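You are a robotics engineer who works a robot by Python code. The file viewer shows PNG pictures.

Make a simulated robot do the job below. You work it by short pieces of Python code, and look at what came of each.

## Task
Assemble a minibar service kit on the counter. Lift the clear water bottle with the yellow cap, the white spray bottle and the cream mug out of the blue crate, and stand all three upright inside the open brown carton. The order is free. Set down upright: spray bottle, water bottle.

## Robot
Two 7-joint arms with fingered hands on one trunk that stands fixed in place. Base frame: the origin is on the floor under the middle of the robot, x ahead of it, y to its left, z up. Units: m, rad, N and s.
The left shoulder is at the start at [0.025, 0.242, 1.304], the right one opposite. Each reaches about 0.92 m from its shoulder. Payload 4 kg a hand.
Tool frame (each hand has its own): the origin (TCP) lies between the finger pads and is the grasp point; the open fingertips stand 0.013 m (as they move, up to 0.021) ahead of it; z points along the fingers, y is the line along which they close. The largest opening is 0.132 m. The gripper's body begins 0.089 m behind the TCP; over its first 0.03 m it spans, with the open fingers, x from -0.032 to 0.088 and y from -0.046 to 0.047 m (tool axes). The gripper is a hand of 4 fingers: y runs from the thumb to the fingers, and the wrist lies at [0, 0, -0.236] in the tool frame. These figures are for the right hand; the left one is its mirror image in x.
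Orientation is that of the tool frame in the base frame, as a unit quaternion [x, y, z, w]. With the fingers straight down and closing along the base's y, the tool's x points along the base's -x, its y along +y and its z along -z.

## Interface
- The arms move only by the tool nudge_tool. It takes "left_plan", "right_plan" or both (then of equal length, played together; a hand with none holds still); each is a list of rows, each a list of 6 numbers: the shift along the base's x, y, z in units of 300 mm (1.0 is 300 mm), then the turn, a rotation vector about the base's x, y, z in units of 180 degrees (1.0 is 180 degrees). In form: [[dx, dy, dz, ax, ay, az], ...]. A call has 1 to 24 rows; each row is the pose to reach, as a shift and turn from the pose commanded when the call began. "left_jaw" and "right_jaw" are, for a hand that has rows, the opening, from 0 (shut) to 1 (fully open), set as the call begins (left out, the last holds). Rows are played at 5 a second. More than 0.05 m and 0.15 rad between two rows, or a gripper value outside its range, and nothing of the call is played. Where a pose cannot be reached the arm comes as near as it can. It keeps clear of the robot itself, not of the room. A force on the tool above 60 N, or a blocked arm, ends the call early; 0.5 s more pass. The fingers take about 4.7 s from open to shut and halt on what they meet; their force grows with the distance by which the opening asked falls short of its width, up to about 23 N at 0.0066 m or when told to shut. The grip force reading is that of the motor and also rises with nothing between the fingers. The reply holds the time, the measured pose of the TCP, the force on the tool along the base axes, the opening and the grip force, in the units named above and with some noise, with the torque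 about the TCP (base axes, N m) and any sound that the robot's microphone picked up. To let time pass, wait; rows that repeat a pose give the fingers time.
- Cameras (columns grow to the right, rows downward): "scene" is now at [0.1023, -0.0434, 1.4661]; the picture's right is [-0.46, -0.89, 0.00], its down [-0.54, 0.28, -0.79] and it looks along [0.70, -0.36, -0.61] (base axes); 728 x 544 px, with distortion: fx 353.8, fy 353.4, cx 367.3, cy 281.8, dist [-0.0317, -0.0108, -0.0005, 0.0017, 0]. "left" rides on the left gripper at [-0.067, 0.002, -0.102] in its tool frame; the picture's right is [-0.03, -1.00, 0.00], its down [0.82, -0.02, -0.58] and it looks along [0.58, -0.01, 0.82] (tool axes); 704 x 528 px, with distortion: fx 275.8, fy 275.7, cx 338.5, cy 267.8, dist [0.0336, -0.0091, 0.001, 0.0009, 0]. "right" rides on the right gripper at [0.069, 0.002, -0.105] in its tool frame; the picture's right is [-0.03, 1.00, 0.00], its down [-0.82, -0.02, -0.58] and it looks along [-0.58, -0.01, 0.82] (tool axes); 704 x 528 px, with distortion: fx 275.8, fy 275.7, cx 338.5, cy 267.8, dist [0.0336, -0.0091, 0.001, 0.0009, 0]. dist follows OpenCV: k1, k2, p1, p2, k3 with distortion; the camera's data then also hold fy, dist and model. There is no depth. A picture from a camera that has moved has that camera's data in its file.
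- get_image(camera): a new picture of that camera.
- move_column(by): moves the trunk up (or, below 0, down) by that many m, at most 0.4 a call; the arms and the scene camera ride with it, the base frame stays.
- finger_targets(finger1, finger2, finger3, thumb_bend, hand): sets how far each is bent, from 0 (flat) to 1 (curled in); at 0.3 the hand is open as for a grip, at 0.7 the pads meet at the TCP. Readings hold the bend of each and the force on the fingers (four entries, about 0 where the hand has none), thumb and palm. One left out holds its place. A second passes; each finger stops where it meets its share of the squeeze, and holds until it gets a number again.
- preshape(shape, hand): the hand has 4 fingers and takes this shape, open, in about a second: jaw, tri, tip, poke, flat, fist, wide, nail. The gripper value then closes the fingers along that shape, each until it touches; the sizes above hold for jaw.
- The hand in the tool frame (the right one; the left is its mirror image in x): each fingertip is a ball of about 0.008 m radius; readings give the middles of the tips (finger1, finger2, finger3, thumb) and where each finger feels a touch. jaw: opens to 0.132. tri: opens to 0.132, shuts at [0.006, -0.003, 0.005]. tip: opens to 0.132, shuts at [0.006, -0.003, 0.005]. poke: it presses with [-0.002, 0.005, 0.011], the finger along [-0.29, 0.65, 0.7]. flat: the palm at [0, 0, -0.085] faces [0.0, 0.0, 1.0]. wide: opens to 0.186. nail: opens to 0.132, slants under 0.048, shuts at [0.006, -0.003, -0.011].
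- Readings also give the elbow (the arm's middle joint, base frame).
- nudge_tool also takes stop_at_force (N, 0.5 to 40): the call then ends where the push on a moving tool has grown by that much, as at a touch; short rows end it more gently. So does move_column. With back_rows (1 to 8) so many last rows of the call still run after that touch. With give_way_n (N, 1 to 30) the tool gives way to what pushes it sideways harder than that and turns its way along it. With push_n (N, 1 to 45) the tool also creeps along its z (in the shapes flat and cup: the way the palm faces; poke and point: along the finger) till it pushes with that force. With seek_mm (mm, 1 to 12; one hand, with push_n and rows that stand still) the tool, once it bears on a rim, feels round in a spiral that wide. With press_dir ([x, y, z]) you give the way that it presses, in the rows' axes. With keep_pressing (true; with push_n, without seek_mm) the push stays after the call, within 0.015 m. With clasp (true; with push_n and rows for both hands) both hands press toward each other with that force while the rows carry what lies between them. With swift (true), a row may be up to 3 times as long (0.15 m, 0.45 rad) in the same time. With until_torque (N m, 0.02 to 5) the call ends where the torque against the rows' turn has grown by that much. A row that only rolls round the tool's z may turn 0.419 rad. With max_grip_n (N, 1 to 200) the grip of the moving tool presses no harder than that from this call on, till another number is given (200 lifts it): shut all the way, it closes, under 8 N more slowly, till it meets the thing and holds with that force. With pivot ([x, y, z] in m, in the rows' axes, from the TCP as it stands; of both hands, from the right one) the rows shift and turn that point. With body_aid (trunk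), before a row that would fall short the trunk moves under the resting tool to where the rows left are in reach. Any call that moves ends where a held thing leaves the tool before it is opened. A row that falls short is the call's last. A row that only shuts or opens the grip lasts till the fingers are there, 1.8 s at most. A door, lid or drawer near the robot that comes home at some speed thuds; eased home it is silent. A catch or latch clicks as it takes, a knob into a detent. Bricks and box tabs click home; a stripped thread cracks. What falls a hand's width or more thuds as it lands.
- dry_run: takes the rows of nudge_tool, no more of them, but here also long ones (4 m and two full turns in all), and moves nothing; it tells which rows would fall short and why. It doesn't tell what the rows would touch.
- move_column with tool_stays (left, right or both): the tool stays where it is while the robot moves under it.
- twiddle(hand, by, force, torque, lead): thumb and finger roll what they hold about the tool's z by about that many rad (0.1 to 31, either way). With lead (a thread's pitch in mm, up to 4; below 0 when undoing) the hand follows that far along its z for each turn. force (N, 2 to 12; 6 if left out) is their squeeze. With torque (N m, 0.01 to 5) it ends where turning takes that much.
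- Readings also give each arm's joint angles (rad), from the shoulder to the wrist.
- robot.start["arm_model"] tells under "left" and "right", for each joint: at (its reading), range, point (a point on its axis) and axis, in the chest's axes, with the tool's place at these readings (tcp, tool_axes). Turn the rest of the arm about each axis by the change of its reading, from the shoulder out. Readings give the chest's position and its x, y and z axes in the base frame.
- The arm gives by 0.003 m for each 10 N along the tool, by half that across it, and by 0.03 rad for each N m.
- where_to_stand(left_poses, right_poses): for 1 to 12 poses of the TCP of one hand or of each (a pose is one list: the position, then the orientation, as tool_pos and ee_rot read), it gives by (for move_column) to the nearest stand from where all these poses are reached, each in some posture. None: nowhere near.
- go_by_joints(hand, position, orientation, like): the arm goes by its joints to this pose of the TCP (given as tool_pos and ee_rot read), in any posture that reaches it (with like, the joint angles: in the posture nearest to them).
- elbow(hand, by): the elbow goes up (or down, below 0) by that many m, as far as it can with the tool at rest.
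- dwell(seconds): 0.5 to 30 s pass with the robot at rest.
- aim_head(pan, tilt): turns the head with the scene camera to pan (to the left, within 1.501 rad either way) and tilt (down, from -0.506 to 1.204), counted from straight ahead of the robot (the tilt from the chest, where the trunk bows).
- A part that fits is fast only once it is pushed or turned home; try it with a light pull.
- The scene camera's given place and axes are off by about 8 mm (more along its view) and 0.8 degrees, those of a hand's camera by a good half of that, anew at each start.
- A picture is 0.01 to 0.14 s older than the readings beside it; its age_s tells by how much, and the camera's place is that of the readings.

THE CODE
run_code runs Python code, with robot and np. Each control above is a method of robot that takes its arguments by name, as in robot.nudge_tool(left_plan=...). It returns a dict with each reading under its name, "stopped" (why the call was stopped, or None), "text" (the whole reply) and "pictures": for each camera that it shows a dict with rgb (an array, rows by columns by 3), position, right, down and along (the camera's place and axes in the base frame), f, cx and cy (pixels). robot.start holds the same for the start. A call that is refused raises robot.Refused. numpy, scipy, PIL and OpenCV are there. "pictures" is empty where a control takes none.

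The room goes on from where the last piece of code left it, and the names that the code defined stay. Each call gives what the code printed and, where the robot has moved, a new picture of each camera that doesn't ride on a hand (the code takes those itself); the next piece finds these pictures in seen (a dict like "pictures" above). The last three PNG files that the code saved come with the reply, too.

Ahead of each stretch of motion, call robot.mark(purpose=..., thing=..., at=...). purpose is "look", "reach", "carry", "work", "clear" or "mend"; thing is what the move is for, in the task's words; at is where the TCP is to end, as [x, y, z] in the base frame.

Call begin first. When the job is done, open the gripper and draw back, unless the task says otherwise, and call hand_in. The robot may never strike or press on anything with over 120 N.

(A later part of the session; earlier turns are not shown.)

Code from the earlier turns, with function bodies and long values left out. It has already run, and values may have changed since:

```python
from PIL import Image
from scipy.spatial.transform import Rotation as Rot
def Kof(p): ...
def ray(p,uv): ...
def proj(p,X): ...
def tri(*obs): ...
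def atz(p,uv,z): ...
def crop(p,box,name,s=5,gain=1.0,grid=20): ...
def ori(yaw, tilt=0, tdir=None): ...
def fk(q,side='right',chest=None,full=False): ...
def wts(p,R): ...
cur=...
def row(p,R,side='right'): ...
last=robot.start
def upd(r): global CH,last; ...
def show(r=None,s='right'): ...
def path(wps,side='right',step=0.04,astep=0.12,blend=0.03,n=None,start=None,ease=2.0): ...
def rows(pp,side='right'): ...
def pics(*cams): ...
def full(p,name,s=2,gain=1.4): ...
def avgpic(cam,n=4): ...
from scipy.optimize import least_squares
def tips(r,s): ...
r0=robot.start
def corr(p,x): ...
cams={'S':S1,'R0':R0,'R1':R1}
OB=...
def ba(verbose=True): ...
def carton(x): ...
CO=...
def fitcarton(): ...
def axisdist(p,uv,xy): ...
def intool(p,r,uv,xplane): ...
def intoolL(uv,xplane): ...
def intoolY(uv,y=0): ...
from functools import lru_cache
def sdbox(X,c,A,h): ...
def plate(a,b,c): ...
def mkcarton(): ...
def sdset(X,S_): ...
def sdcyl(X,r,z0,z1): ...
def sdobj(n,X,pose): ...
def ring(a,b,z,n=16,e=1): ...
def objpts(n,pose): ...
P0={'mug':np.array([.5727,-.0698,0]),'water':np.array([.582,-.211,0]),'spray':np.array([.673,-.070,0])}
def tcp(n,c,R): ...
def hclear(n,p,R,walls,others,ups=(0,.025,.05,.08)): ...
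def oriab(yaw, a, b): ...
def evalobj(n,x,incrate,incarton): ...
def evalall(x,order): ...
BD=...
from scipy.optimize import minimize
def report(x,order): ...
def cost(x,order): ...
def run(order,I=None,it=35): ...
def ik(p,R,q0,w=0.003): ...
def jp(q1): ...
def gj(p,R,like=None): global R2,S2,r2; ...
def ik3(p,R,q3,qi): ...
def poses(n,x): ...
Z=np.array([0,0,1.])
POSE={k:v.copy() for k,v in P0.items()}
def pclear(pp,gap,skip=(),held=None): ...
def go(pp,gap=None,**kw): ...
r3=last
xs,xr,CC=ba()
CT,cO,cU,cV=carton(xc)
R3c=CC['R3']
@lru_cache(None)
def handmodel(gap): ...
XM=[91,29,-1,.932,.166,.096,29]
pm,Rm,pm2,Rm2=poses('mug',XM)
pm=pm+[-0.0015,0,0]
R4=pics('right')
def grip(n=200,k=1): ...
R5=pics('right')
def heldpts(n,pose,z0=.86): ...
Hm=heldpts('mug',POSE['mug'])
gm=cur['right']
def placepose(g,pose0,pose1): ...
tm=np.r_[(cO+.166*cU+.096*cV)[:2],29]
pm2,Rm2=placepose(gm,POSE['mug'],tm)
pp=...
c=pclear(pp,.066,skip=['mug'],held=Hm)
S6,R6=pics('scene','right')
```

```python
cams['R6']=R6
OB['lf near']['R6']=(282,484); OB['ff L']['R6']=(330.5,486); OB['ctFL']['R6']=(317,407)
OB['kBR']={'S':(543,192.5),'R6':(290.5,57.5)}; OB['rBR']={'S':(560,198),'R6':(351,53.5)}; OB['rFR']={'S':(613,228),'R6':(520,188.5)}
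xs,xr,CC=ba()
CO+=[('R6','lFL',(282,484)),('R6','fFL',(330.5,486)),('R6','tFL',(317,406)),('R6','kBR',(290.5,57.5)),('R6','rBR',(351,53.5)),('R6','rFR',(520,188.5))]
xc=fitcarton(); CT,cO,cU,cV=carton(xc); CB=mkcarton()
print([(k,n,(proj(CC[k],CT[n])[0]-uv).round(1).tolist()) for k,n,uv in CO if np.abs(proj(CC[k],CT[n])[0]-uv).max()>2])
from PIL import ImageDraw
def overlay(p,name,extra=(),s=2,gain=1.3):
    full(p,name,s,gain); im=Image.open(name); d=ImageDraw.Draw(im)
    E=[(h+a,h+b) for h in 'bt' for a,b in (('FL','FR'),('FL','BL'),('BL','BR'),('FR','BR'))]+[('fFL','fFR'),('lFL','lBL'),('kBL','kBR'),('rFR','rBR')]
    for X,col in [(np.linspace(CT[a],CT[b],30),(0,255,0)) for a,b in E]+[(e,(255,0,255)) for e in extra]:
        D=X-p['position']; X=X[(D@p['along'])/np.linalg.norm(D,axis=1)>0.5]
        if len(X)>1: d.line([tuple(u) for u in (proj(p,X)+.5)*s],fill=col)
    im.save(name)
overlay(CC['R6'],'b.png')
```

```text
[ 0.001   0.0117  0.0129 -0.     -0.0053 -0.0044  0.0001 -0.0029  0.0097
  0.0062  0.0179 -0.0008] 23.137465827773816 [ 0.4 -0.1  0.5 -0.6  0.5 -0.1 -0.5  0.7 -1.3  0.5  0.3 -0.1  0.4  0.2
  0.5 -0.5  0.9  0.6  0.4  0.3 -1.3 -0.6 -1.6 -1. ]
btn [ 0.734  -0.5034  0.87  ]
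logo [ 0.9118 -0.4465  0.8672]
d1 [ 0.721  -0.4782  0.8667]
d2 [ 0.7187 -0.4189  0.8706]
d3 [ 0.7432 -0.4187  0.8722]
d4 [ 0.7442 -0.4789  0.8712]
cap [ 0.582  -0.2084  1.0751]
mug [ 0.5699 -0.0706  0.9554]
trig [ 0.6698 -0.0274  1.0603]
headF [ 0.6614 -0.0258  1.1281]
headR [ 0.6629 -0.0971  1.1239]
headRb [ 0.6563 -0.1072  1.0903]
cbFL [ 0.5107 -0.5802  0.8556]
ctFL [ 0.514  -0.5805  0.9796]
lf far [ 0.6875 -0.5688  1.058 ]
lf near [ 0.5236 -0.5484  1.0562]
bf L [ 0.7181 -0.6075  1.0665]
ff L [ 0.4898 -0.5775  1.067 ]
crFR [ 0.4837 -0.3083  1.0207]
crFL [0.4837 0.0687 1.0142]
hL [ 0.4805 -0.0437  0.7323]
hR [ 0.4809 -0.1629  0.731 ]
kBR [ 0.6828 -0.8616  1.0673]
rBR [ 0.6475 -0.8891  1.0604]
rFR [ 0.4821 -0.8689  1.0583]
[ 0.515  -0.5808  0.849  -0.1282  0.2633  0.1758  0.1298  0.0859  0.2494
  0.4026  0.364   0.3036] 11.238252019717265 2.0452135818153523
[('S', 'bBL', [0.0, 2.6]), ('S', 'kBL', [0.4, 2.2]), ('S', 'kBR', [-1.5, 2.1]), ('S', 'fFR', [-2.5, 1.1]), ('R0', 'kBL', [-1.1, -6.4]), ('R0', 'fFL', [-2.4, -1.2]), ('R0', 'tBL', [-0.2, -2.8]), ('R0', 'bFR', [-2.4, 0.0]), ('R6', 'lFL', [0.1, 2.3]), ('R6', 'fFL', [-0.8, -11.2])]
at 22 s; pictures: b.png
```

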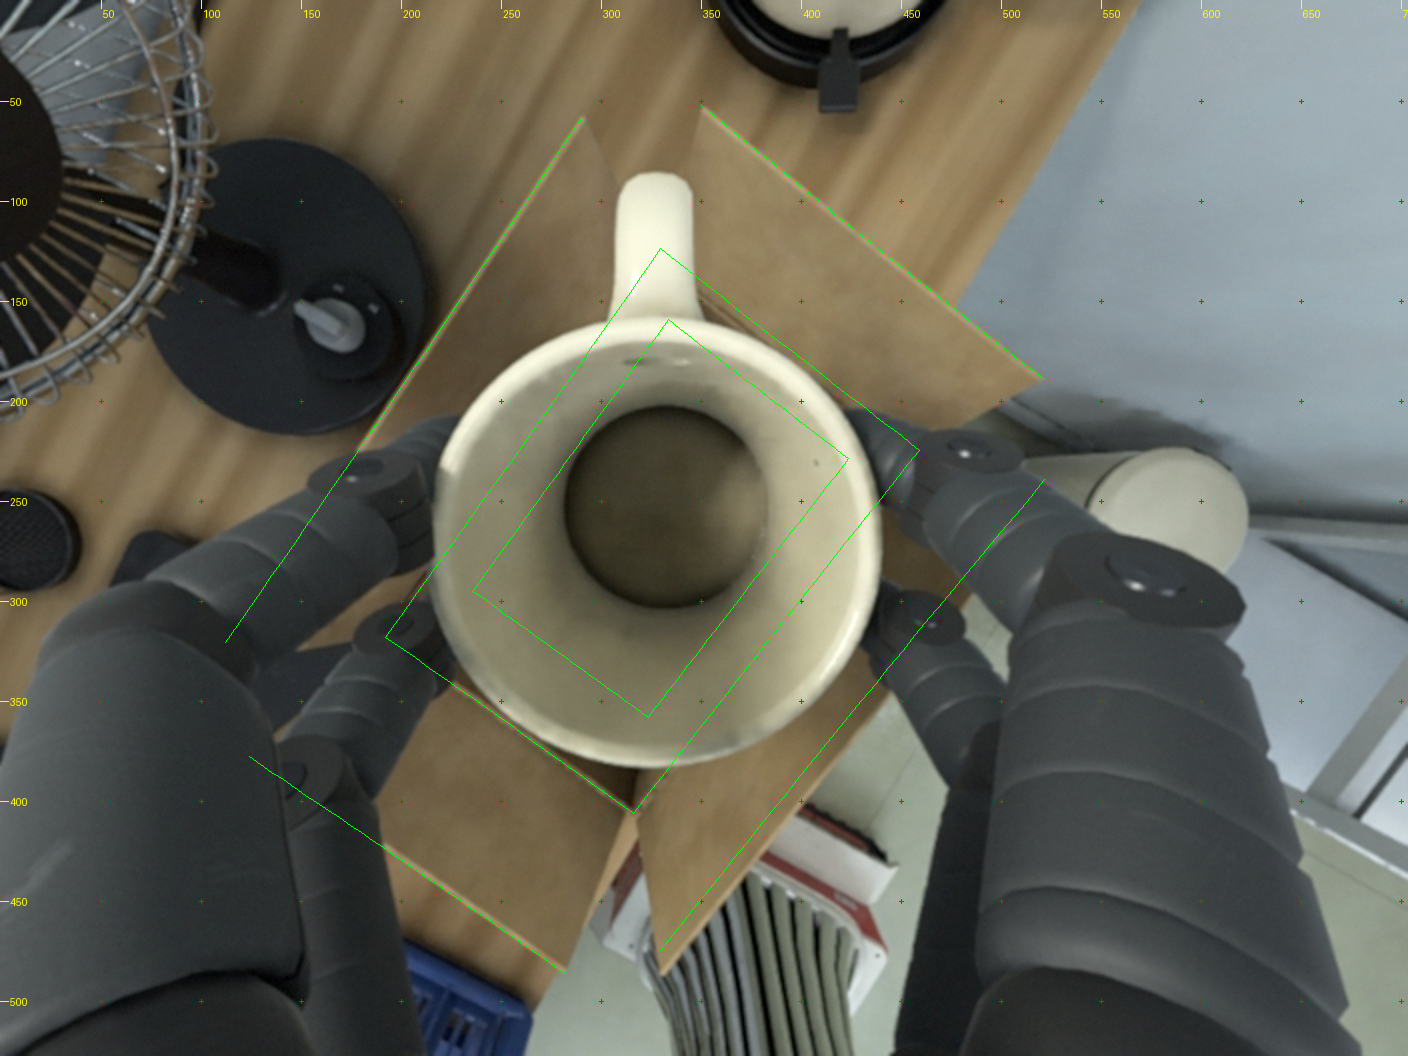

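```python
def carton(x):
    x0,y0,z0,a,Lu,Lv,H,F,af,al,ab,ar,F2,g=x
    U=np.array([np.sin(a),-np.cos(a),0]);V=np.array([np.cos(a),np.sin(a),0]);Z=np.array([0,0,1.]);O=np.array([x0,y0,z0])
    c={}
    for n,(u,v) in dict(FL=(0,0),FR=(Lu,0),BL=(0,Lv),BR=(Lu,Lv)).items():
        c['b'+n]=O+u*U+v*V; c['t'+n]=c['b'+n]+H*Z
    for n,ang,out,(k1,k2),FF in (('f',af,-V,('FL','FR'),F2),('l',al,-U,('FL','BL'),F),('k',ab,V,('BL','BR'),F2),('r',ar,U,('FR','BR'),F)):
        d=FF*(np.cos(ang)*Z+np.sin(ang)*out); e=c['t'+k2]-c['t'+k1]; e/=np.linalg.norm(e)
        c[n+k1]=c['t'+k1]+d+g*e; c[n+k2]=c['t'+k2]+d-g*e
    return c,O,U,V
CL=[('R6','tFR','tBR',(352,147)),('R6','tFL','tBL',(228,341)),('R6','tBL','tBR',(207,290))]
def fitcarton():
    def f(x):
        c=carton(x)[0]; e=[proj(CC[k],c[n])[0]-uv for k,n,uv in CO]
        for k,a,b,uv in CL:
            o,d=ray(CC[k],uv); nn=np.cross(c[a]-o,c[b]-o); e.append([276*d@nn/np.linalg.norm(nn)])
        return np.concatenate(e)
    s=least_squares(f,[.51,-.58,.86,-.14,.26,.19,.125,.09,.3,.3,.3,.3,.09,.004],loss='soft_l1'); print(s.x.round(4),np.abs(s.fun).max(),s.fun.std()); return s.x
xc=fitcarton(); CT,cO,cU,cV=carton(xc); CB=mkcarton()
OPEN={'mug':.088,'water':.076,'spray':.06}; RL=0.666
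BD['mug']=[(90.9,91.1),(28.4,28.6),(-1.1,-.9),(.9295,.9305),(.12,.2),(.05,.13),(0,60)]
order=['mug','water','spray']
f,x,o=run(order,{'mug':[91,28.5,-1,.93,.166,.096,29],'water':[167,20,0,.98,.078,.112,-25],'spray':[270,26,0,1.11,.068,.042,-184]},100); print(f); report(x,o)
```

```text
[ 0.5161 -0.5797  0.8506 -0.1316  0.2601  0.1755  0.1279  0.084   0.2872
  0.3923  0.2976  0.3887  0.0926  0.0025] 3.370365290194912 1.0343451770568612
2.6069693790998354
  mug [91.001, 28.503, -1.001, 0.93, 0.163, 0.098, 35.645] {'pw': 14, 'pwater': 89, 'pspray': 6, 'cw': 11, 'ow': 20} [0.633 0.622 0.671 0.655] [ 0.592 -0.755 35.645]
  water [165.529, 20.33, -0.414, 0.98, 0.075, 0.116, -29.722] {'pw': 29, 'pspray': 61, 'cw': 7, 'cmug': 21, 'ow': 22, 'omug': 17} [0.489 0.482 0.659 0.665] [  0.622  -0.669 -29.722]
  spray [270.0, 25.311, -1.516, 1.11, 0.069, 0.042, -185.992] {'pw': 80, 'cw': 32, 'cmug': 155, 'cwater': 29, 'ow': 9, 'omug': 18, 'owater': 14} [0.659 0.663 0.613 0.663] [   0.548   -0.653 -185.992]
at 22 s; pictures: none, as the robot has not moved
```

```python
tm=np.r_[(cO+.164*cU+.097*cV)[:2],35]
pm2,Rm2=placepose(gm,P0['mug'],tm)
pp=path([(pm2+.16*Z,Rm2),(pm2+.012*Z,Rm2)],step=0.03,blend=0.02)
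c=pclear(pp,.066,skip=['mug'],held=Hm); print(len(pp),c)
d=robot.dry_run(right_plan=rows(pp+[(pm2-.015*Z,Rm2)]))['text']; print(d)
assert d.startswith('every') and min(v[0] for v in c.values())>8
robot.mark(purpose='carry',thing='cream mug',at=[float(v) for v in pm2-0.005*Z])
go(pp)
def touchdown(p,R,dz,force):
    p0=cur['right'][0]; n=int(np.ceil((p0[2]-(p[2]+dz))/0.003))
    go([(np.r_[p[:2],z],R) for z in np.linspace(p0[2],p[2]+dz,n+1)[1:]],stop_at_force=force)
if last['stopped'] is None and last['right_contact_force'][2]<-1.0:
    touchdown(pm2,Rm2,-.016,2.5)
R7=pics('right'); r7=last; overlay(corr(R7,xr),'b.png',gain=1.6)
```

```text
10 {'crate': (314, 9, 79), 'carton': (9, 9, 22), 'water': (398, 9, 79), 'spray': (523, 9, 79)}
every row is in reach
right fingertips at the last pose, as now bent (base frame): [[0.568, -0.793, 0.924], [0.549, -0.767, 0.907], [0.615, -0.719, 0.909], [0.633, -0.746, 0.926]]
t 24.5 stopped None
   tool_pos [0.5874, -0.7567, 0.9462]
   ee_rot [0.864, -0.441, 0.221, 0.103]
   contact_force [-0.7, 0.2, -3.4]
   moment [0.0, 0.05, 0.01]
   finger_gap 0.0649
   gripper_force 18.2
   finger forces [16.7, 16.4, 15.7, 0.0, 17.0, 0.0]
   joint angles [1.445, 0.965, -1.97, 0.607, -1.497, 0.799, -0.864]
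   elbow [0.2453, -0.5153, 1.2622]
   chest [0.0062, 0.0002, 1.3038]
  ! right_touch: [[0.0172, 0.0345, 0.0045], [-0.0155, 0.0361, 0.006], [-0.0171, -0.0377, 0.0062], [0.016, -0.0378, -0.0036]]
  ! right joints allow a turn about the tool's z of: [3.84, -2.094]
   err mm [-0.3 -3.5 -1.5] deg [ 0.2   0.09 -0.15]
t 26.6 stopped stopped in row 8 (right hand): the force on the tool changed by as much as was asked; the commanded pose now lies on the row's line, as far along as the tool got
   tool_pos [0.5883, -0.751, 0.93]
   ee_rot [0.864, -0.441, 0.221, 0.104]
   contact_force [0.0, 0.4, -1.1]
   moment [0.04, 0.0, 0.0]
   finger_gap 0.0649
   gripper_force 18.0
   finger forces [16.8, 16.4, 15.5, 0.1, 17.4, 0.0]
   joint angles [1.401, 0.941, -1.96, 0.576, -1.484, 0.775, -0.867]
   elbow [0.2508, -0.5128, 1.2538]
   chest [0.0059, 0.0004, 1.3038]
  ! right_touch: [[0.0164, 0.0342, 0.0037], [-0.0159, 0.0354, 0.0064], [-0.0174, -0.0364, 0.006], [0.0163, -0.0384, -0.0043]]
  ! right joints allow a turn about the tool's z of: [3.84, -2.094]
  ! stopped in row 8 (right hand): the force on the tool changed by as much as was asked; the commanded pose now lies on the row's line, as far along as the tool got
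   err mm [ 0.6  2.2 10.3] deg [ 0.1   0.14 -0.18]
at 27 s; pictures: scene, b.png
```

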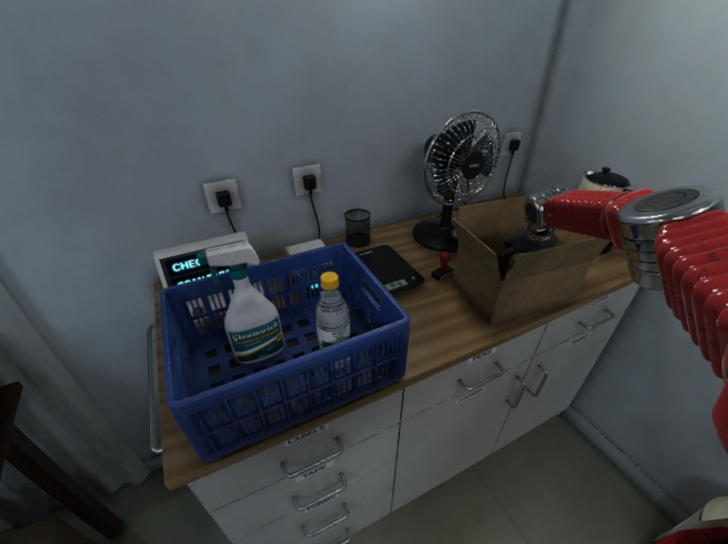

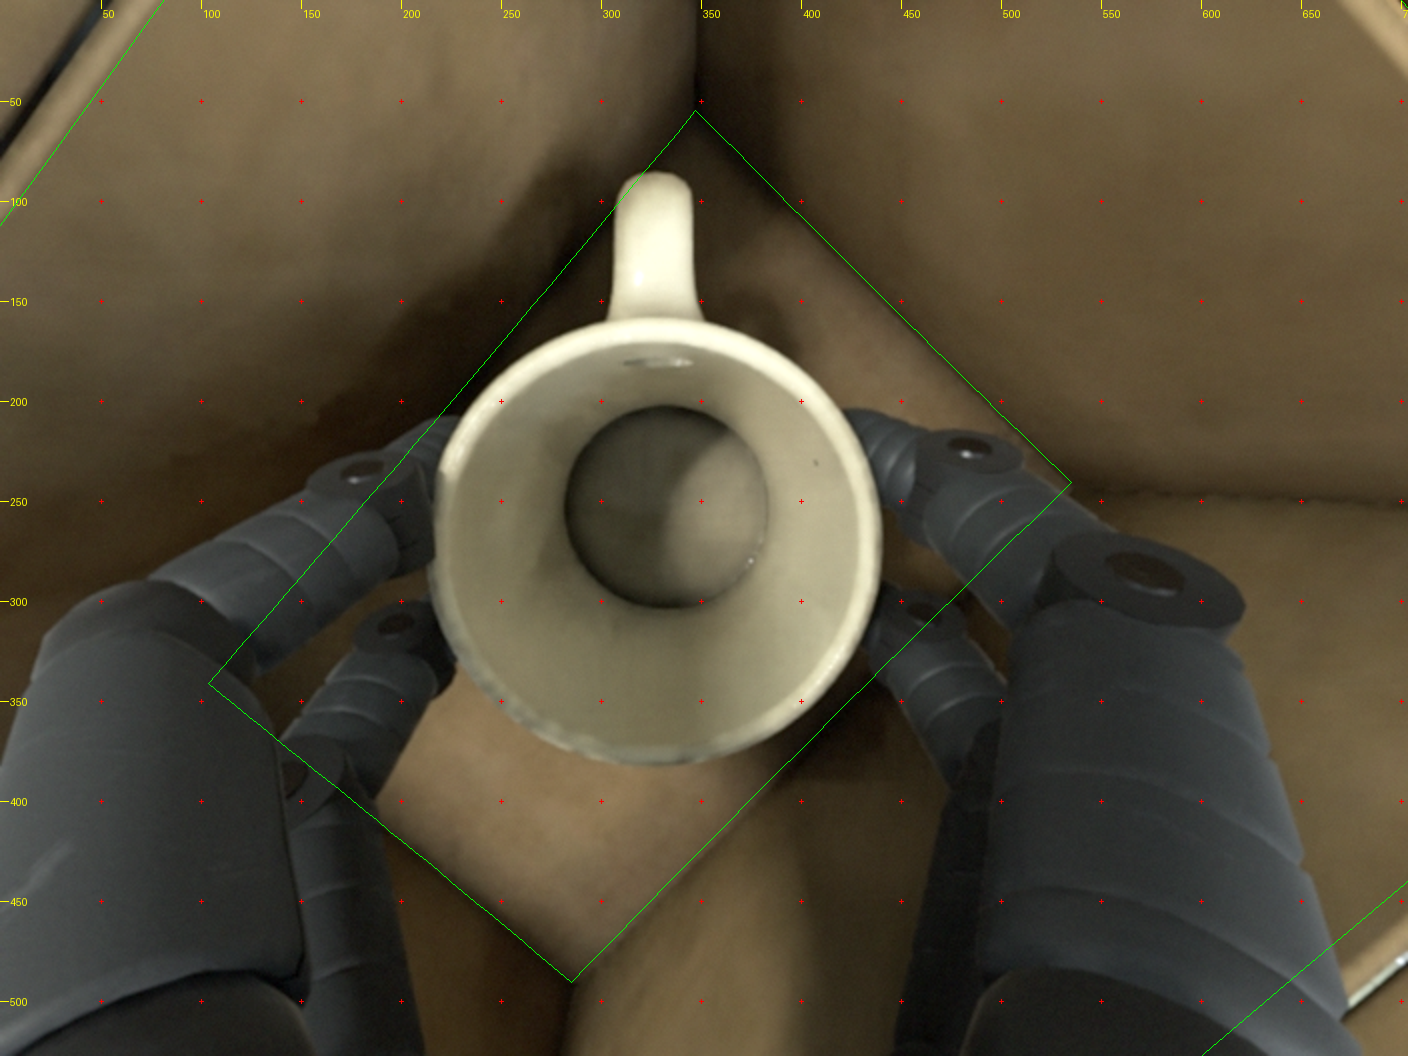

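```python
def fresh():
    r=robot.get_image(camera='right')
    if 'right_tool_pos' in r: upd(r)
    else: print('no readings',r.keys())
    return r['pictures']['right']
fresh(); print(cur['right'][0])
robot.mark(purpose='clear',thing='cream mug',at=[float(v) for v in cur['right'][0]+[-.015,.025,.2]])
def release(gap):
    upd(robot.nudge_tool(right_plan=[[0]*6],right_jaw=gap/0.132)); show(); print(last['right_fingertips'])
release(.090)
R8=fresh(); r8=last; R8c=corr(R8,xr); overlay(R8c,'b.png',gain=1.6)
```

```text
no readings dict_keys(['stopped', 'text', 'taken', 'pictures'])
[ 0.5883 -0.751   0.93  ]
t 28.1 stopped None
   tool_pos [0.5896, -0.7504, 0.9292]
   ee_rot [0.864, -0.441, 0.221, 0.104]
   contact_force [-0.4, 0.5, 0.1]
   moment [-0.02, 0.0, -0.01]
   finger_gap 0.0884
   gripper_force 0.0
   finger forces [0.1, 0.1, 0.1, 0.1, 0.1, 0.0]
   joint angles [1.401, 0.939, -1.96, 0.576, -1.484, 0.773, -0.864]
   elbow [0.2508, -0.5128, 1.2538]
   chest [0.0058, 0.0005, 1.3038]
  ! right joints allow a turn about the tool's z of: [3.84, -2.094]
[[0.0178, 0.0529, 0.0063], [-0.0184, 0.0537, 0.0047], [-0.0181, -0.0535, 0.005], [0.0178, -0.0533, 0.0046]]
no readings dict_keys(['stopped', 'text', 'taken', 'pictures'])
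at 28 s; pictures: scene, b.png
```

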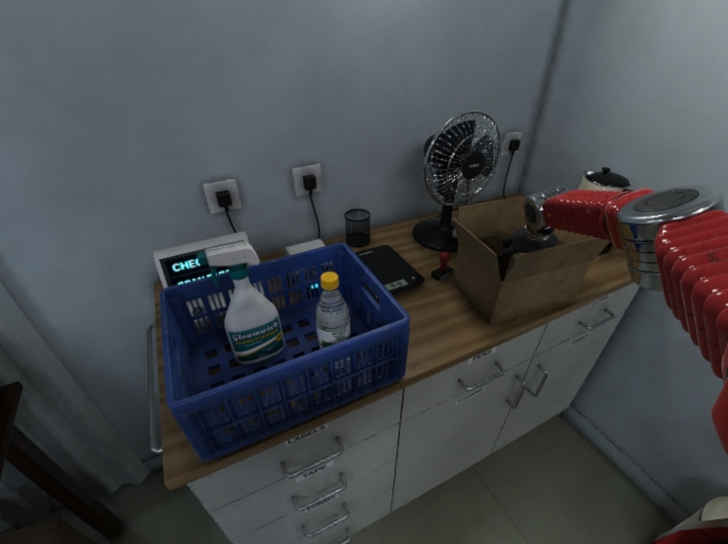

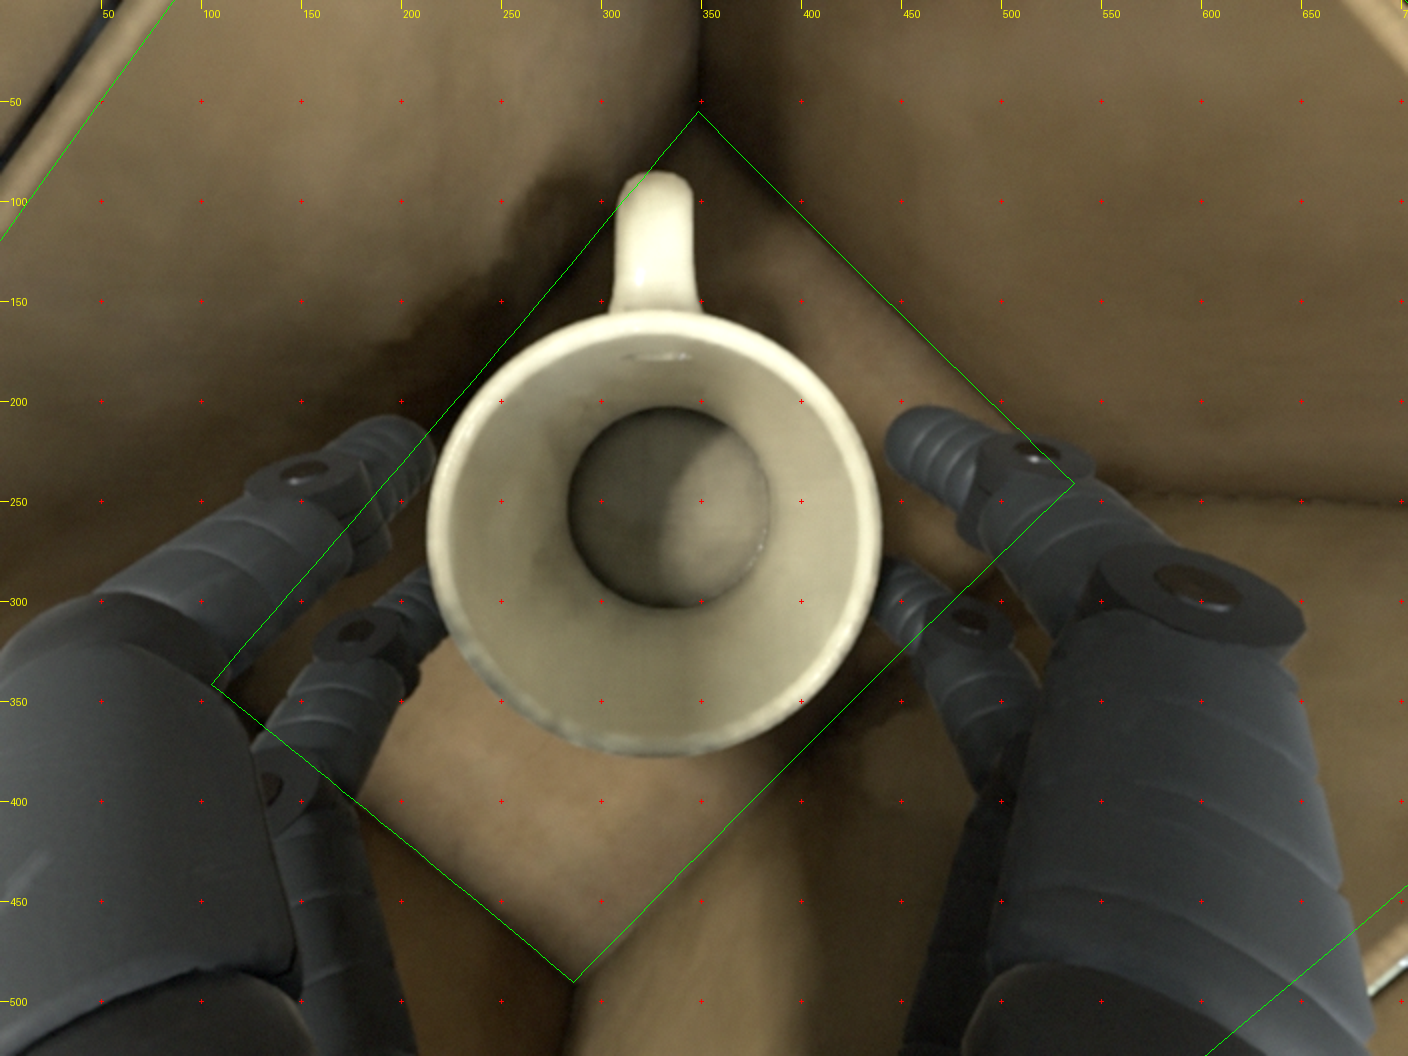

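```python
rim=np.array([atz(R8c,u,0.949) for u in [(212.5,266),(440,264),(326,154.5),(326,378)]]); print(rim,rim.mean(0),atz(R8c,(327,85),.915))
POSE['mug']=np.r_[rim.mean(0)[:2],35]
def opt2(order,I,fixed,it=100):
    lo=np.array([b[0] for n in order for b in BD[n]]);hi=np.array([b[1] for n in order for b in BD[n]])
    def ev(x):
        inc=dict(fixed);res={}
        for i,n in enumerate(order):
            res[n]=evalobj(n,x[7*i:7*i+7],order[i+1:],dict(inc)); inc[n]=res[n][2]
        return res
    def cst(x):
        c=0
        for i,(n,(cl,rc,_)) in enumerate(ev(x).items()):
            c+=sum(np.exp(-np.clip(np.array(list(cl.values())),-.02,1)/0.008))+sum(np.maximum(0,np.array(rc)-RL)**2)*4000+(x[7*i+1]/80)**2+(x[7*i+2]/15)**2
        return c
    s=minimize(lambda y:cst(lo+y*(hi-lo)),(np.concatenate([I[n] for n in order])-lo)/(hi-lo),bounds=[(0,1)]*len(lo),method='SLSQP',options=dict(maxiter=it,eps=2e-3,ftol=1e-4))
    x=lo+s.x*(hi-lo); print(s.fun)
    for i,(n,(cl,rc,pose)) in enumerate(ev(x).items()): print(' ',n,np.round(x[7*i:7*i+7],3).tolist(),{k:int(v*1000) for k,v in cl.items()},np.round(rc,3),pose.round(3))
    return x
BD['water'][3]=(.9895,.9905)
x=opt2(['water','spray'],{'water':[165,20,0,.99,.075,.116,-29],'spray':[270,26,0,1.11,.068,.042,-184]},{'mug':POSE['mug']})
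x2=opt2(['water','spray'],{'water':[150,22,0,.99,.07,.12,0],'spray':[270,26,0,1.11,.068,.042,-184]},{'mug':POSE['mug']})
prof=[(.033,.87),(.033,.95),(.033,.975),(.032,.99),(.027,1.014),(.02,1.032),(.016,1.059),(.016,1.075)]
im_extra=[np.r_[ring(r,r,z,40),ring(r,r,z,40)[:1]]+np.r_[P0['water'][:2],0] for r,z in prof]
overlay(CC['R2'],'a.png',im_extra,s=5); Image.open('a.png').crop((400,400,1400,1000)).save('a.png')
overlay(corr(S6,xs),'b.png',im_extra,s=8); Image.open('b.png').crop((1500,1850,2950,3000)).save('b.png')
```

```text
[[ 0.6244 -0.7296  0.949 ]
 [ 0.5599 -0.7758  0.949 ]
 [ 0.6132 -0.7831  0.949 ]
 [ 0.5684 -0.7186  0.949 ]] [ 0.591475 -0.751775  0.949   ] [ 0.6362 -0.8138  0.915 ]
1.3507346402093972
  water [164.523, 21.114, -0.118, 0.99, 0.073, 0.116, -31.219] {'pw': 30, 'pspray': 64, 'cw': 9, 'cmug': 28, 'ow': 22, 'omug': 16} [0.486 0.479 0.655 0.664] [  0.622  -0.668 -31.219]
  spray [270.0, 25.104, -0.029, 1.11, 0.068, 0.042, -184.815] {'pw': 81, 'cw': 33, 'cmug': 153, 'cwater': 28, 'ow': 9, 'omug': 16, 'owater': 13} [0.653 0.657 0.617 0.667] [   0.549   -0.653 -184.815]
1.2347491411389837
  water [170.229, 25.154, 1.808, 0.99, 0.073, 0.121, 10.839] {'pw': 31, 'pspray': 65, 'cw': 15, 'cmug': 19, 'ow': 17, 'omug': 17} [0.472 0.464 0.66  0.667] [ 0.626 -0.668 10.839]
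  spray [270.004, 23.189, -1.488, 1.11, 0.068, 0.042, -185.74] {'pw': 81, 'cw': 32, 'cmug': 155, 'cwater': 33, 'ow': 9, 'omug': 17, 'owater': 18} [0.66  0.664 0.615 0.666] [   0.548   -0.652 -185.74 ]
at 28 s; pictures: a.png, b.png
```

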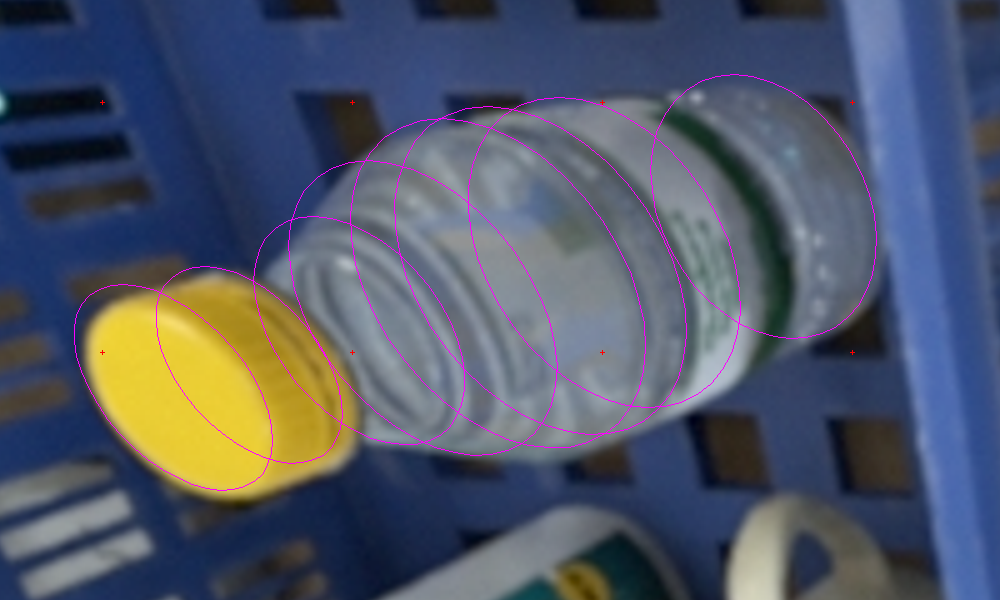

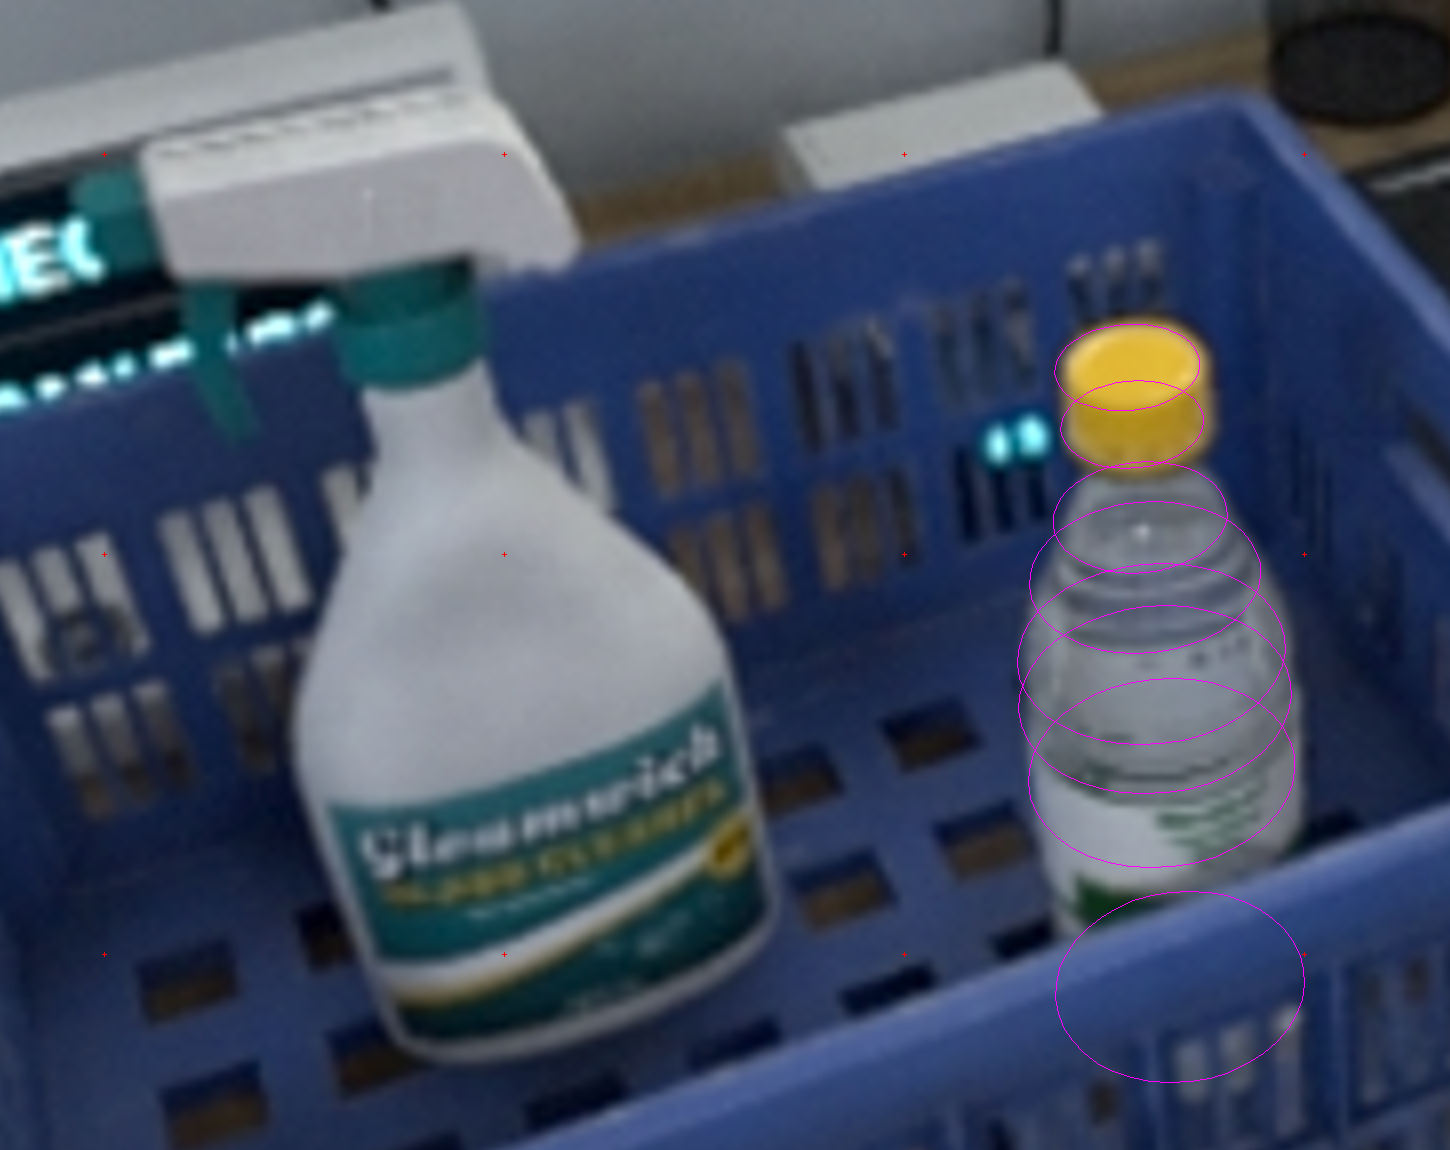

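```python
P0['water'][:2]=POSE['water'][:2]=(.581,-.209)
XW=[170,25,0,.989,.073,.120,10]
pw,Rw,pw2,Rw2=poses('water',XW)
p0,R0_=cur['right']
pp=path([(p0+[0,0,.06],R0_),(p0+[-.008,.02,.21],R0_),(pw+[0,-.10,.16],Rw),(pw+.115*Z,Rw)],step=0.044,blend=0.03)
c=pclear(pp,.089); print(len(pp),c)
d=robot.dry_run(right_plan=rows(pp))['text']; print(d)
assert d.startswith('every') and min(v[0] for v in c.values())>2
k=next(i for i,(p,_) in enumerate(pp) if p[2]>1.11); print(k)
print(pclear(pp[k:],.089))
```

```text
19 {'crate': (77, 17, 26), 'carton': (9, 0, 22), 'mug': (5, 0, 17), 'water': (27, 16, 35), 'spray': (66, 18, 16)}
every row is in reach
right fingertips at the last pose, as now bent (base frame): [[0.588, -0.265, 1.111], [0.555, -0.259, 1.097], [0.573, -0.155, 1.097], [0.606, -0.161, 1.112]]
5
{'crate': (77, 12, 26), 'carton': (64, 2, 35), 'mug': (156, 0, 26), 'water': (27, 11, 35), 'spray': (66, 13, 16)}
at 28 s; pictures: scene
```

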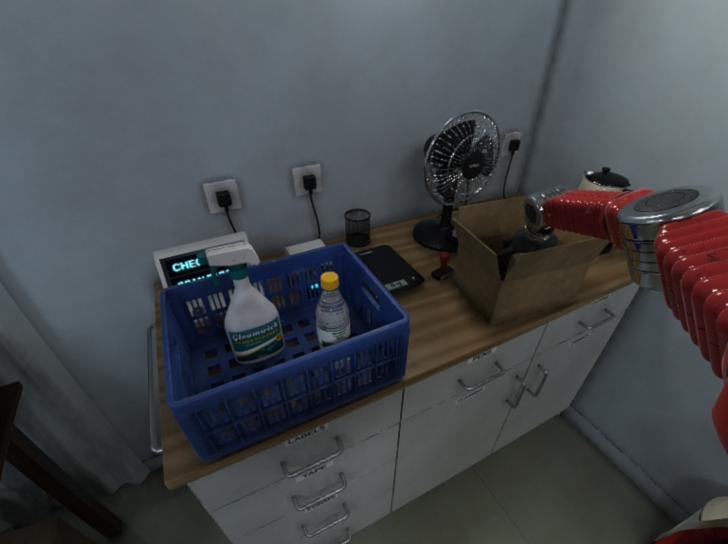

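```python
top=p0+[-.008,.025,.185]
robot.mark(purpose='clear',thing='cream mug',at=[float(v) for v in top])
go(path([(p0+[0,0,.07],R0_),(top,R0_)],step=0.044,blend=0.025,ease=1.5))
R9=pics('right'); r9=last
pp=path([(top+[-.005,.12,.04],oriab(135,28,0)),(pw+[0,-.10,.155],Rw),(pw+.115*Z,Rw)],step=0.044,blend=0.03)
c=pclear(pp,.089); print(len(pp),c); assert min(v[0] for v in c.values())>15
robot.mark(purpose='reach',thing='clear water bottle with the yellow cap',at=[float(v) for v in pw])
go(pp)
R10=pics('right'); r10=last
overlay(corr(R9,xr),'a.png',gain=1.5)
ex=[np.r_[ring(r,r,z,40),ring(r,r,z,40)[:1]]+np.r_[P0['water'][:2],0] for r,z in ((.032,.99),(.016,1.075))]
overlay(corr(R10,xr),'b.png',ex)
```

```text
t 29.7 stopped None
   tool_pos [0.5804, -0.7262, 1.1161]
   ee_rot [0.863, -0.441, 0.222, 0.104]
   contact_force [0.1, 0.7, 0.2]
   moment [0.01, -0.02, 0.0]
   finger_gap 0.0884
   gripper_force 0.1
   finger forces [0.0, 0.0, 0.0, 0.1, 0.0, 0.1]
   joint angles [1.864, 1.14, -1.967, 0.991, -1.749, 1.154, -0.717]
   elbow [0.1986, -0.5526, 1.3398]
   chest [0.0059, 0.0005, 1.3038]
  ! right joints allow a turn about the tool's z of: [3.665, -2.269]
   err mm [-1.2 -0.8  1.9] deg [-0.06 -0.12 -0.04]
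15 {'crate': (77, 13, 26), 'carton': (59, 0, 26), 'mug': (142, 0, 26), 'water': (25, 12, 35), 'spray': (66, 14, 16)}
t 33.1 stopped None
   tool_pos [0.5811, -0.2085, 1.1086]
   ee_rot [0.973, -0.084, 0.215, 0.019]
   contact_force [1.0, -0.2, 0.0]
   moment [0.0, -0.05, 0.0]
   finger_gap 0.0884
   gripper_force 0.0
   finger forces [0.1, 0.0, 0.1, 0.1, 0.0, 0.1]
   joint angles [1.922, 0.726, -1.944, 1.847, -1.806, 1.239, -0.227]
   elbow [0.2998, -0.4547, 1.3856]
   chest [0.005, 0.001, 1.3022]
  ! right joints allow a turn about the tool's z of: [3.316, -2.793]
   err mm [2.2 0.1 0.1] deg [-0.04  0.08  0.12]
at 33 s; pictures: scene, a.png, b.png
```

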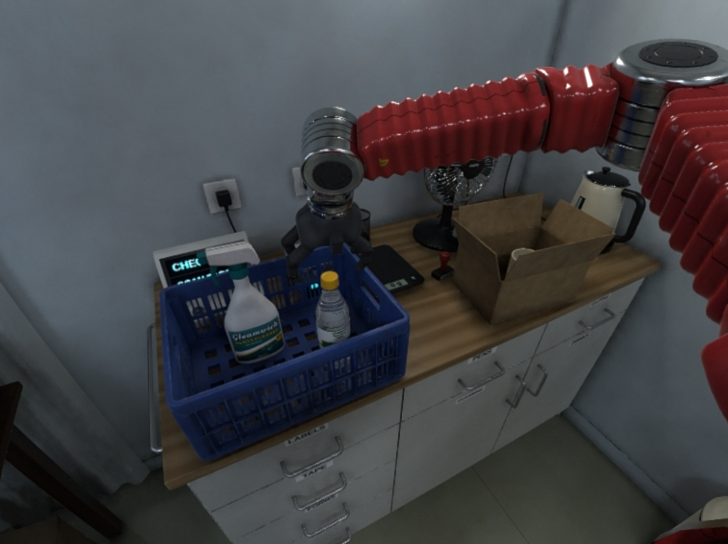

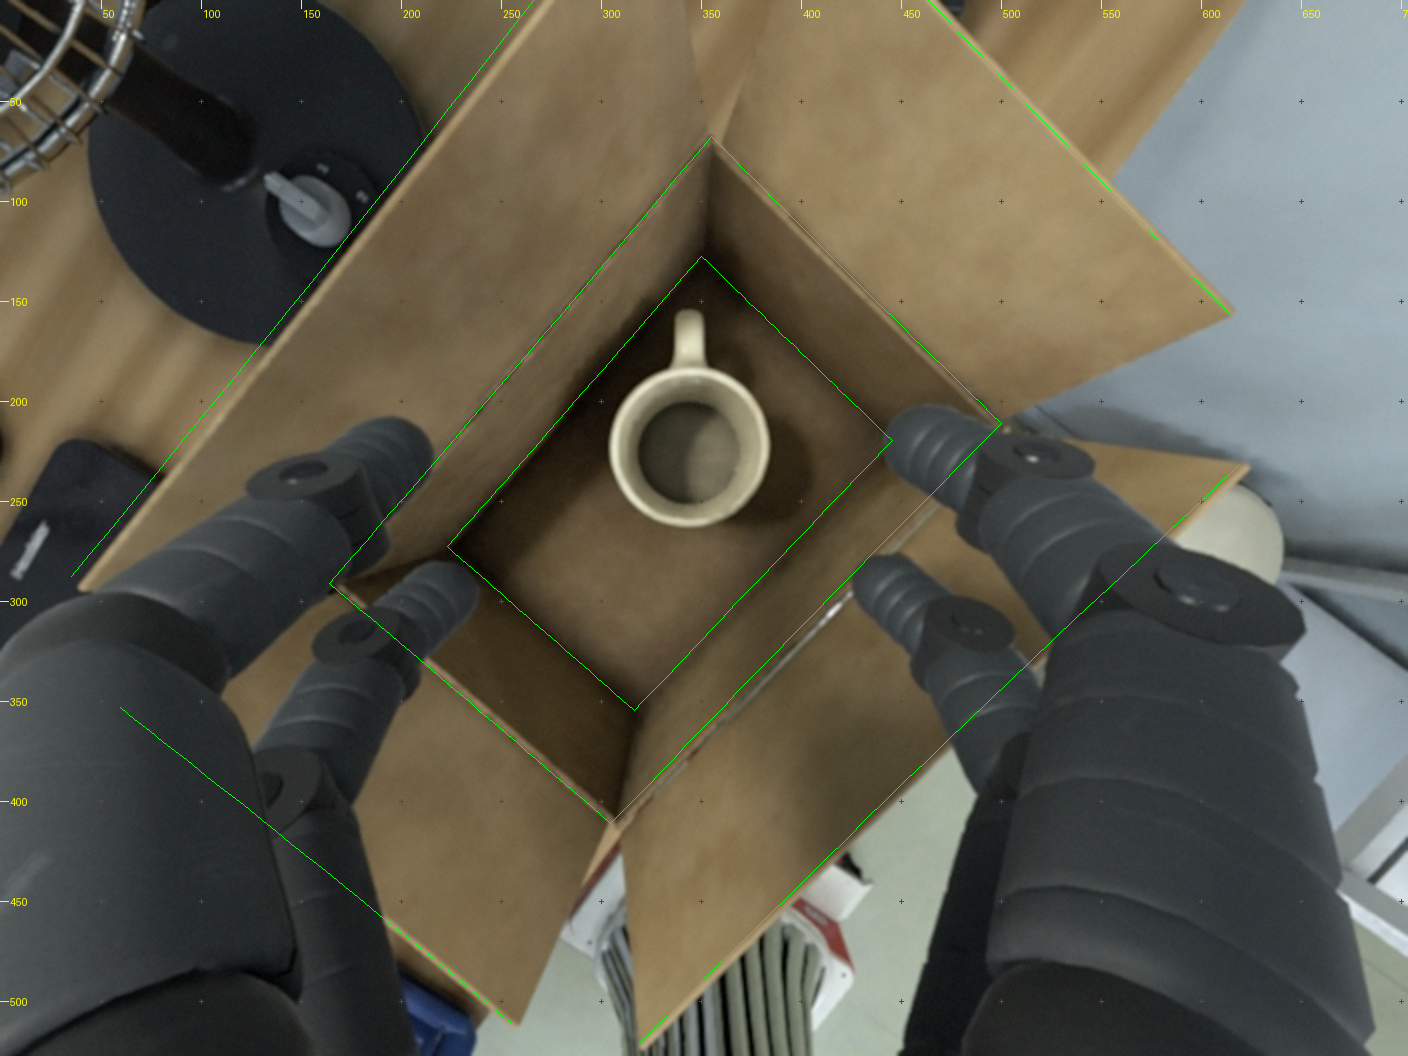

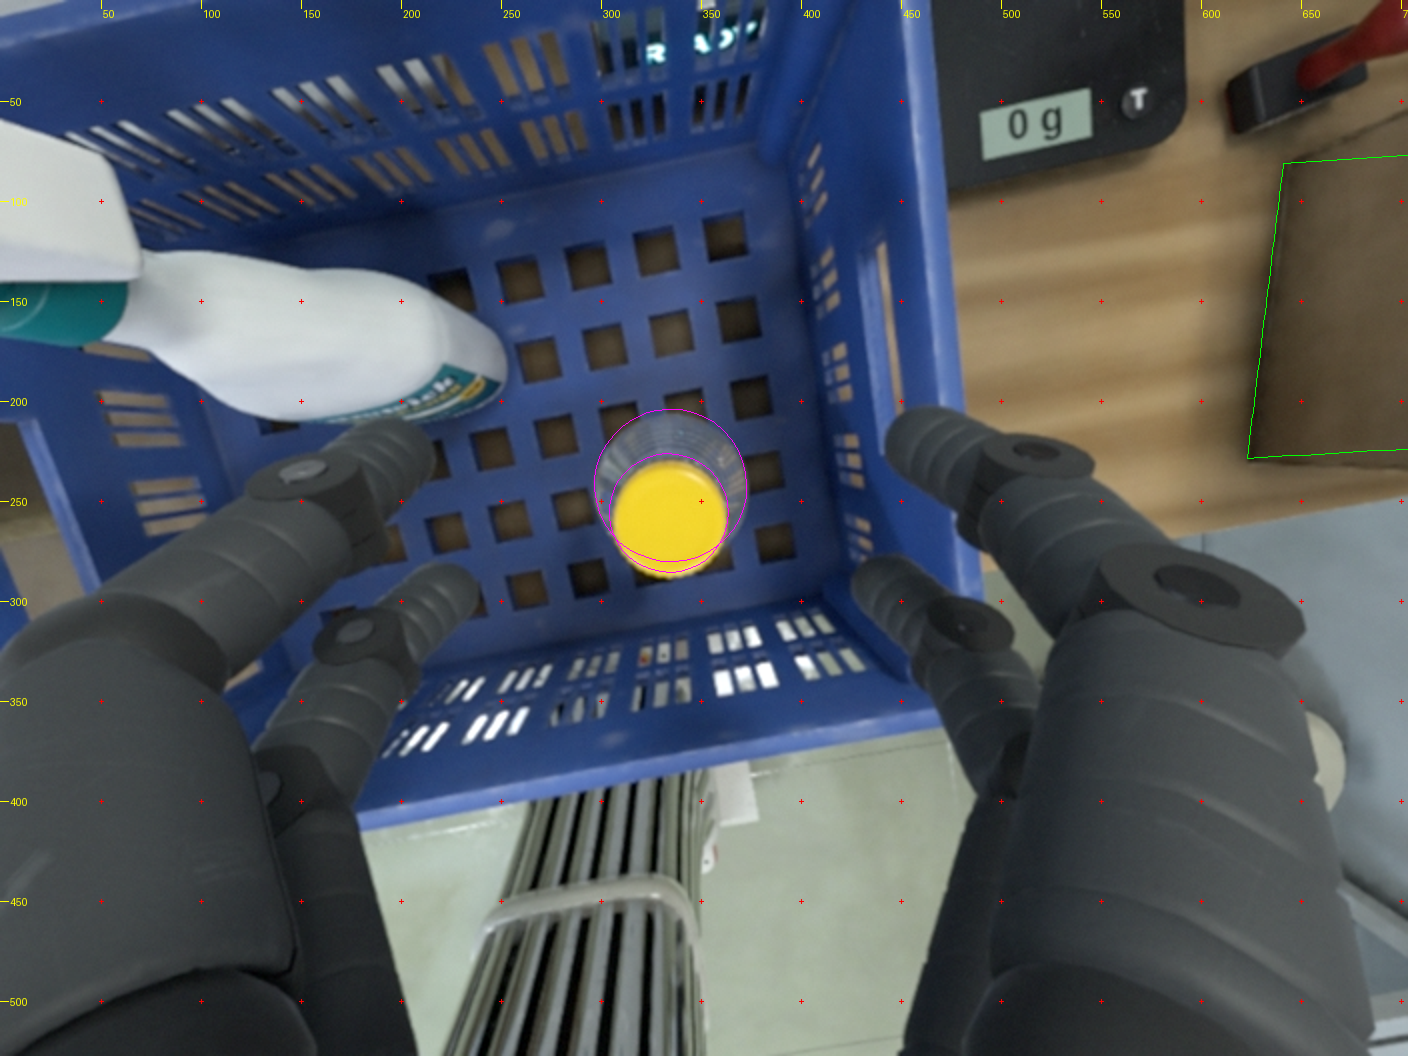

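```python
R10c=corr(R10,xr); capc=atz(R10c,(334.3,258.3),1.075); print(capc,tri((R10c,(334.3,258.3)),(CC['R2'],(115.3,159.7)),(CC['R1'],(296.3,290.8))))
P0['water'][:2]=POSE['water'][:2]=capc[:2]+[0.0004,0]
pw,Rw,pw2,Rw2=poses('water',XW)
pp=path([(pw,Rw)],step=0.022); c=pclear(pp,.088); print(len(pp),c); assert min(v[0] for v in c.values())>2
go(pp)
R11=pics('right'); r11=last
if last['stopped'] is None and max(last['right_finger forces'])<1.0:
    grip(16)
R12=pics('right'); r12=last; full(R11,'a.png',s=1,gain=1.2); full(R12,'b.png',s=1,gain=1.2)
```

```text
[ 0.58  -0.209  1.075] (array([ 0.5808, -0.2092,  1.0768]), [0.0005, 0.0009, 0.0013])
8 {'crate': (28, 7, 6), 'carton': (269, 6, 4), 'mug': (438, 7, 6), 'water': (5, 7, 63), 'spray': (61, 7, 17)}
t 35.1 stopped None
   tool_pos [0.5766, -0.2092, 0.9911]
   ee_rot [0.973, -0.084, 0.215, 0.018]
   contact_force [-0.1, 0.4, -0.1]
   moment [0.04, 0.03, 0.02]
   finger_gap 0.0884
   gripper_force 0.1
   finger forces [0.0, 0.1, 0.1, 0.1, 0.0, 0.0]
   joint angles [1.747, 0.698, -2.044, 1.833, -2.019, 1.093, -0.096]
   elbow [0.3105, -0.4482, 1.3313]
   chest [0.0064, 0.0002, 1.2984]
  ! right joints allow a turn about the tool's z of: [3.316, -3.142]
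   err mm [-1.7 -0.6 -2.4] deg [0.08 0.07 0.15]
t 37.6 stopped None
   tool_pos [0.5763, -0.2097, 0.9905]
   ee_rot [0.973, -0.084, 0.215, 0.018]
   contact_force [0.0, 0.5, 0.0]
   moment [0.0, 0.12, -0.06]
   finger_gap 0.0496
   gripper_force 16.7
   finger forces [14.0, 13.6, 14.3, 0.1, 12.4, 0.0]
   joint angles [1.745, 0.696, -2.044, 1.831, -2.018, 1.093, -0.098]
   elbow [0.3124, -0.4488, 1.3312]
   chest [0.0066, 0.0004, 1.2983]
  ! right_touch: [[0.0157, 0.0283, 0.0035], [-0.0167, 0.0265, 0.0064], [-0.0165, -0.0269, 0.0065], [0.016, -0.0285, 0.0032]]
  ! right joints allow a turn about the tool's z of: [3.316, -2.967]
[[0.018, 0.0322, 0.0047], [-0.0184, 0.0303, 0.0055], [-0.0181, -0.0315, 0.0052], [0.0184, -0.0334, 0.0053]]
at 38 s; pictures: scene, a.png, b.png
```

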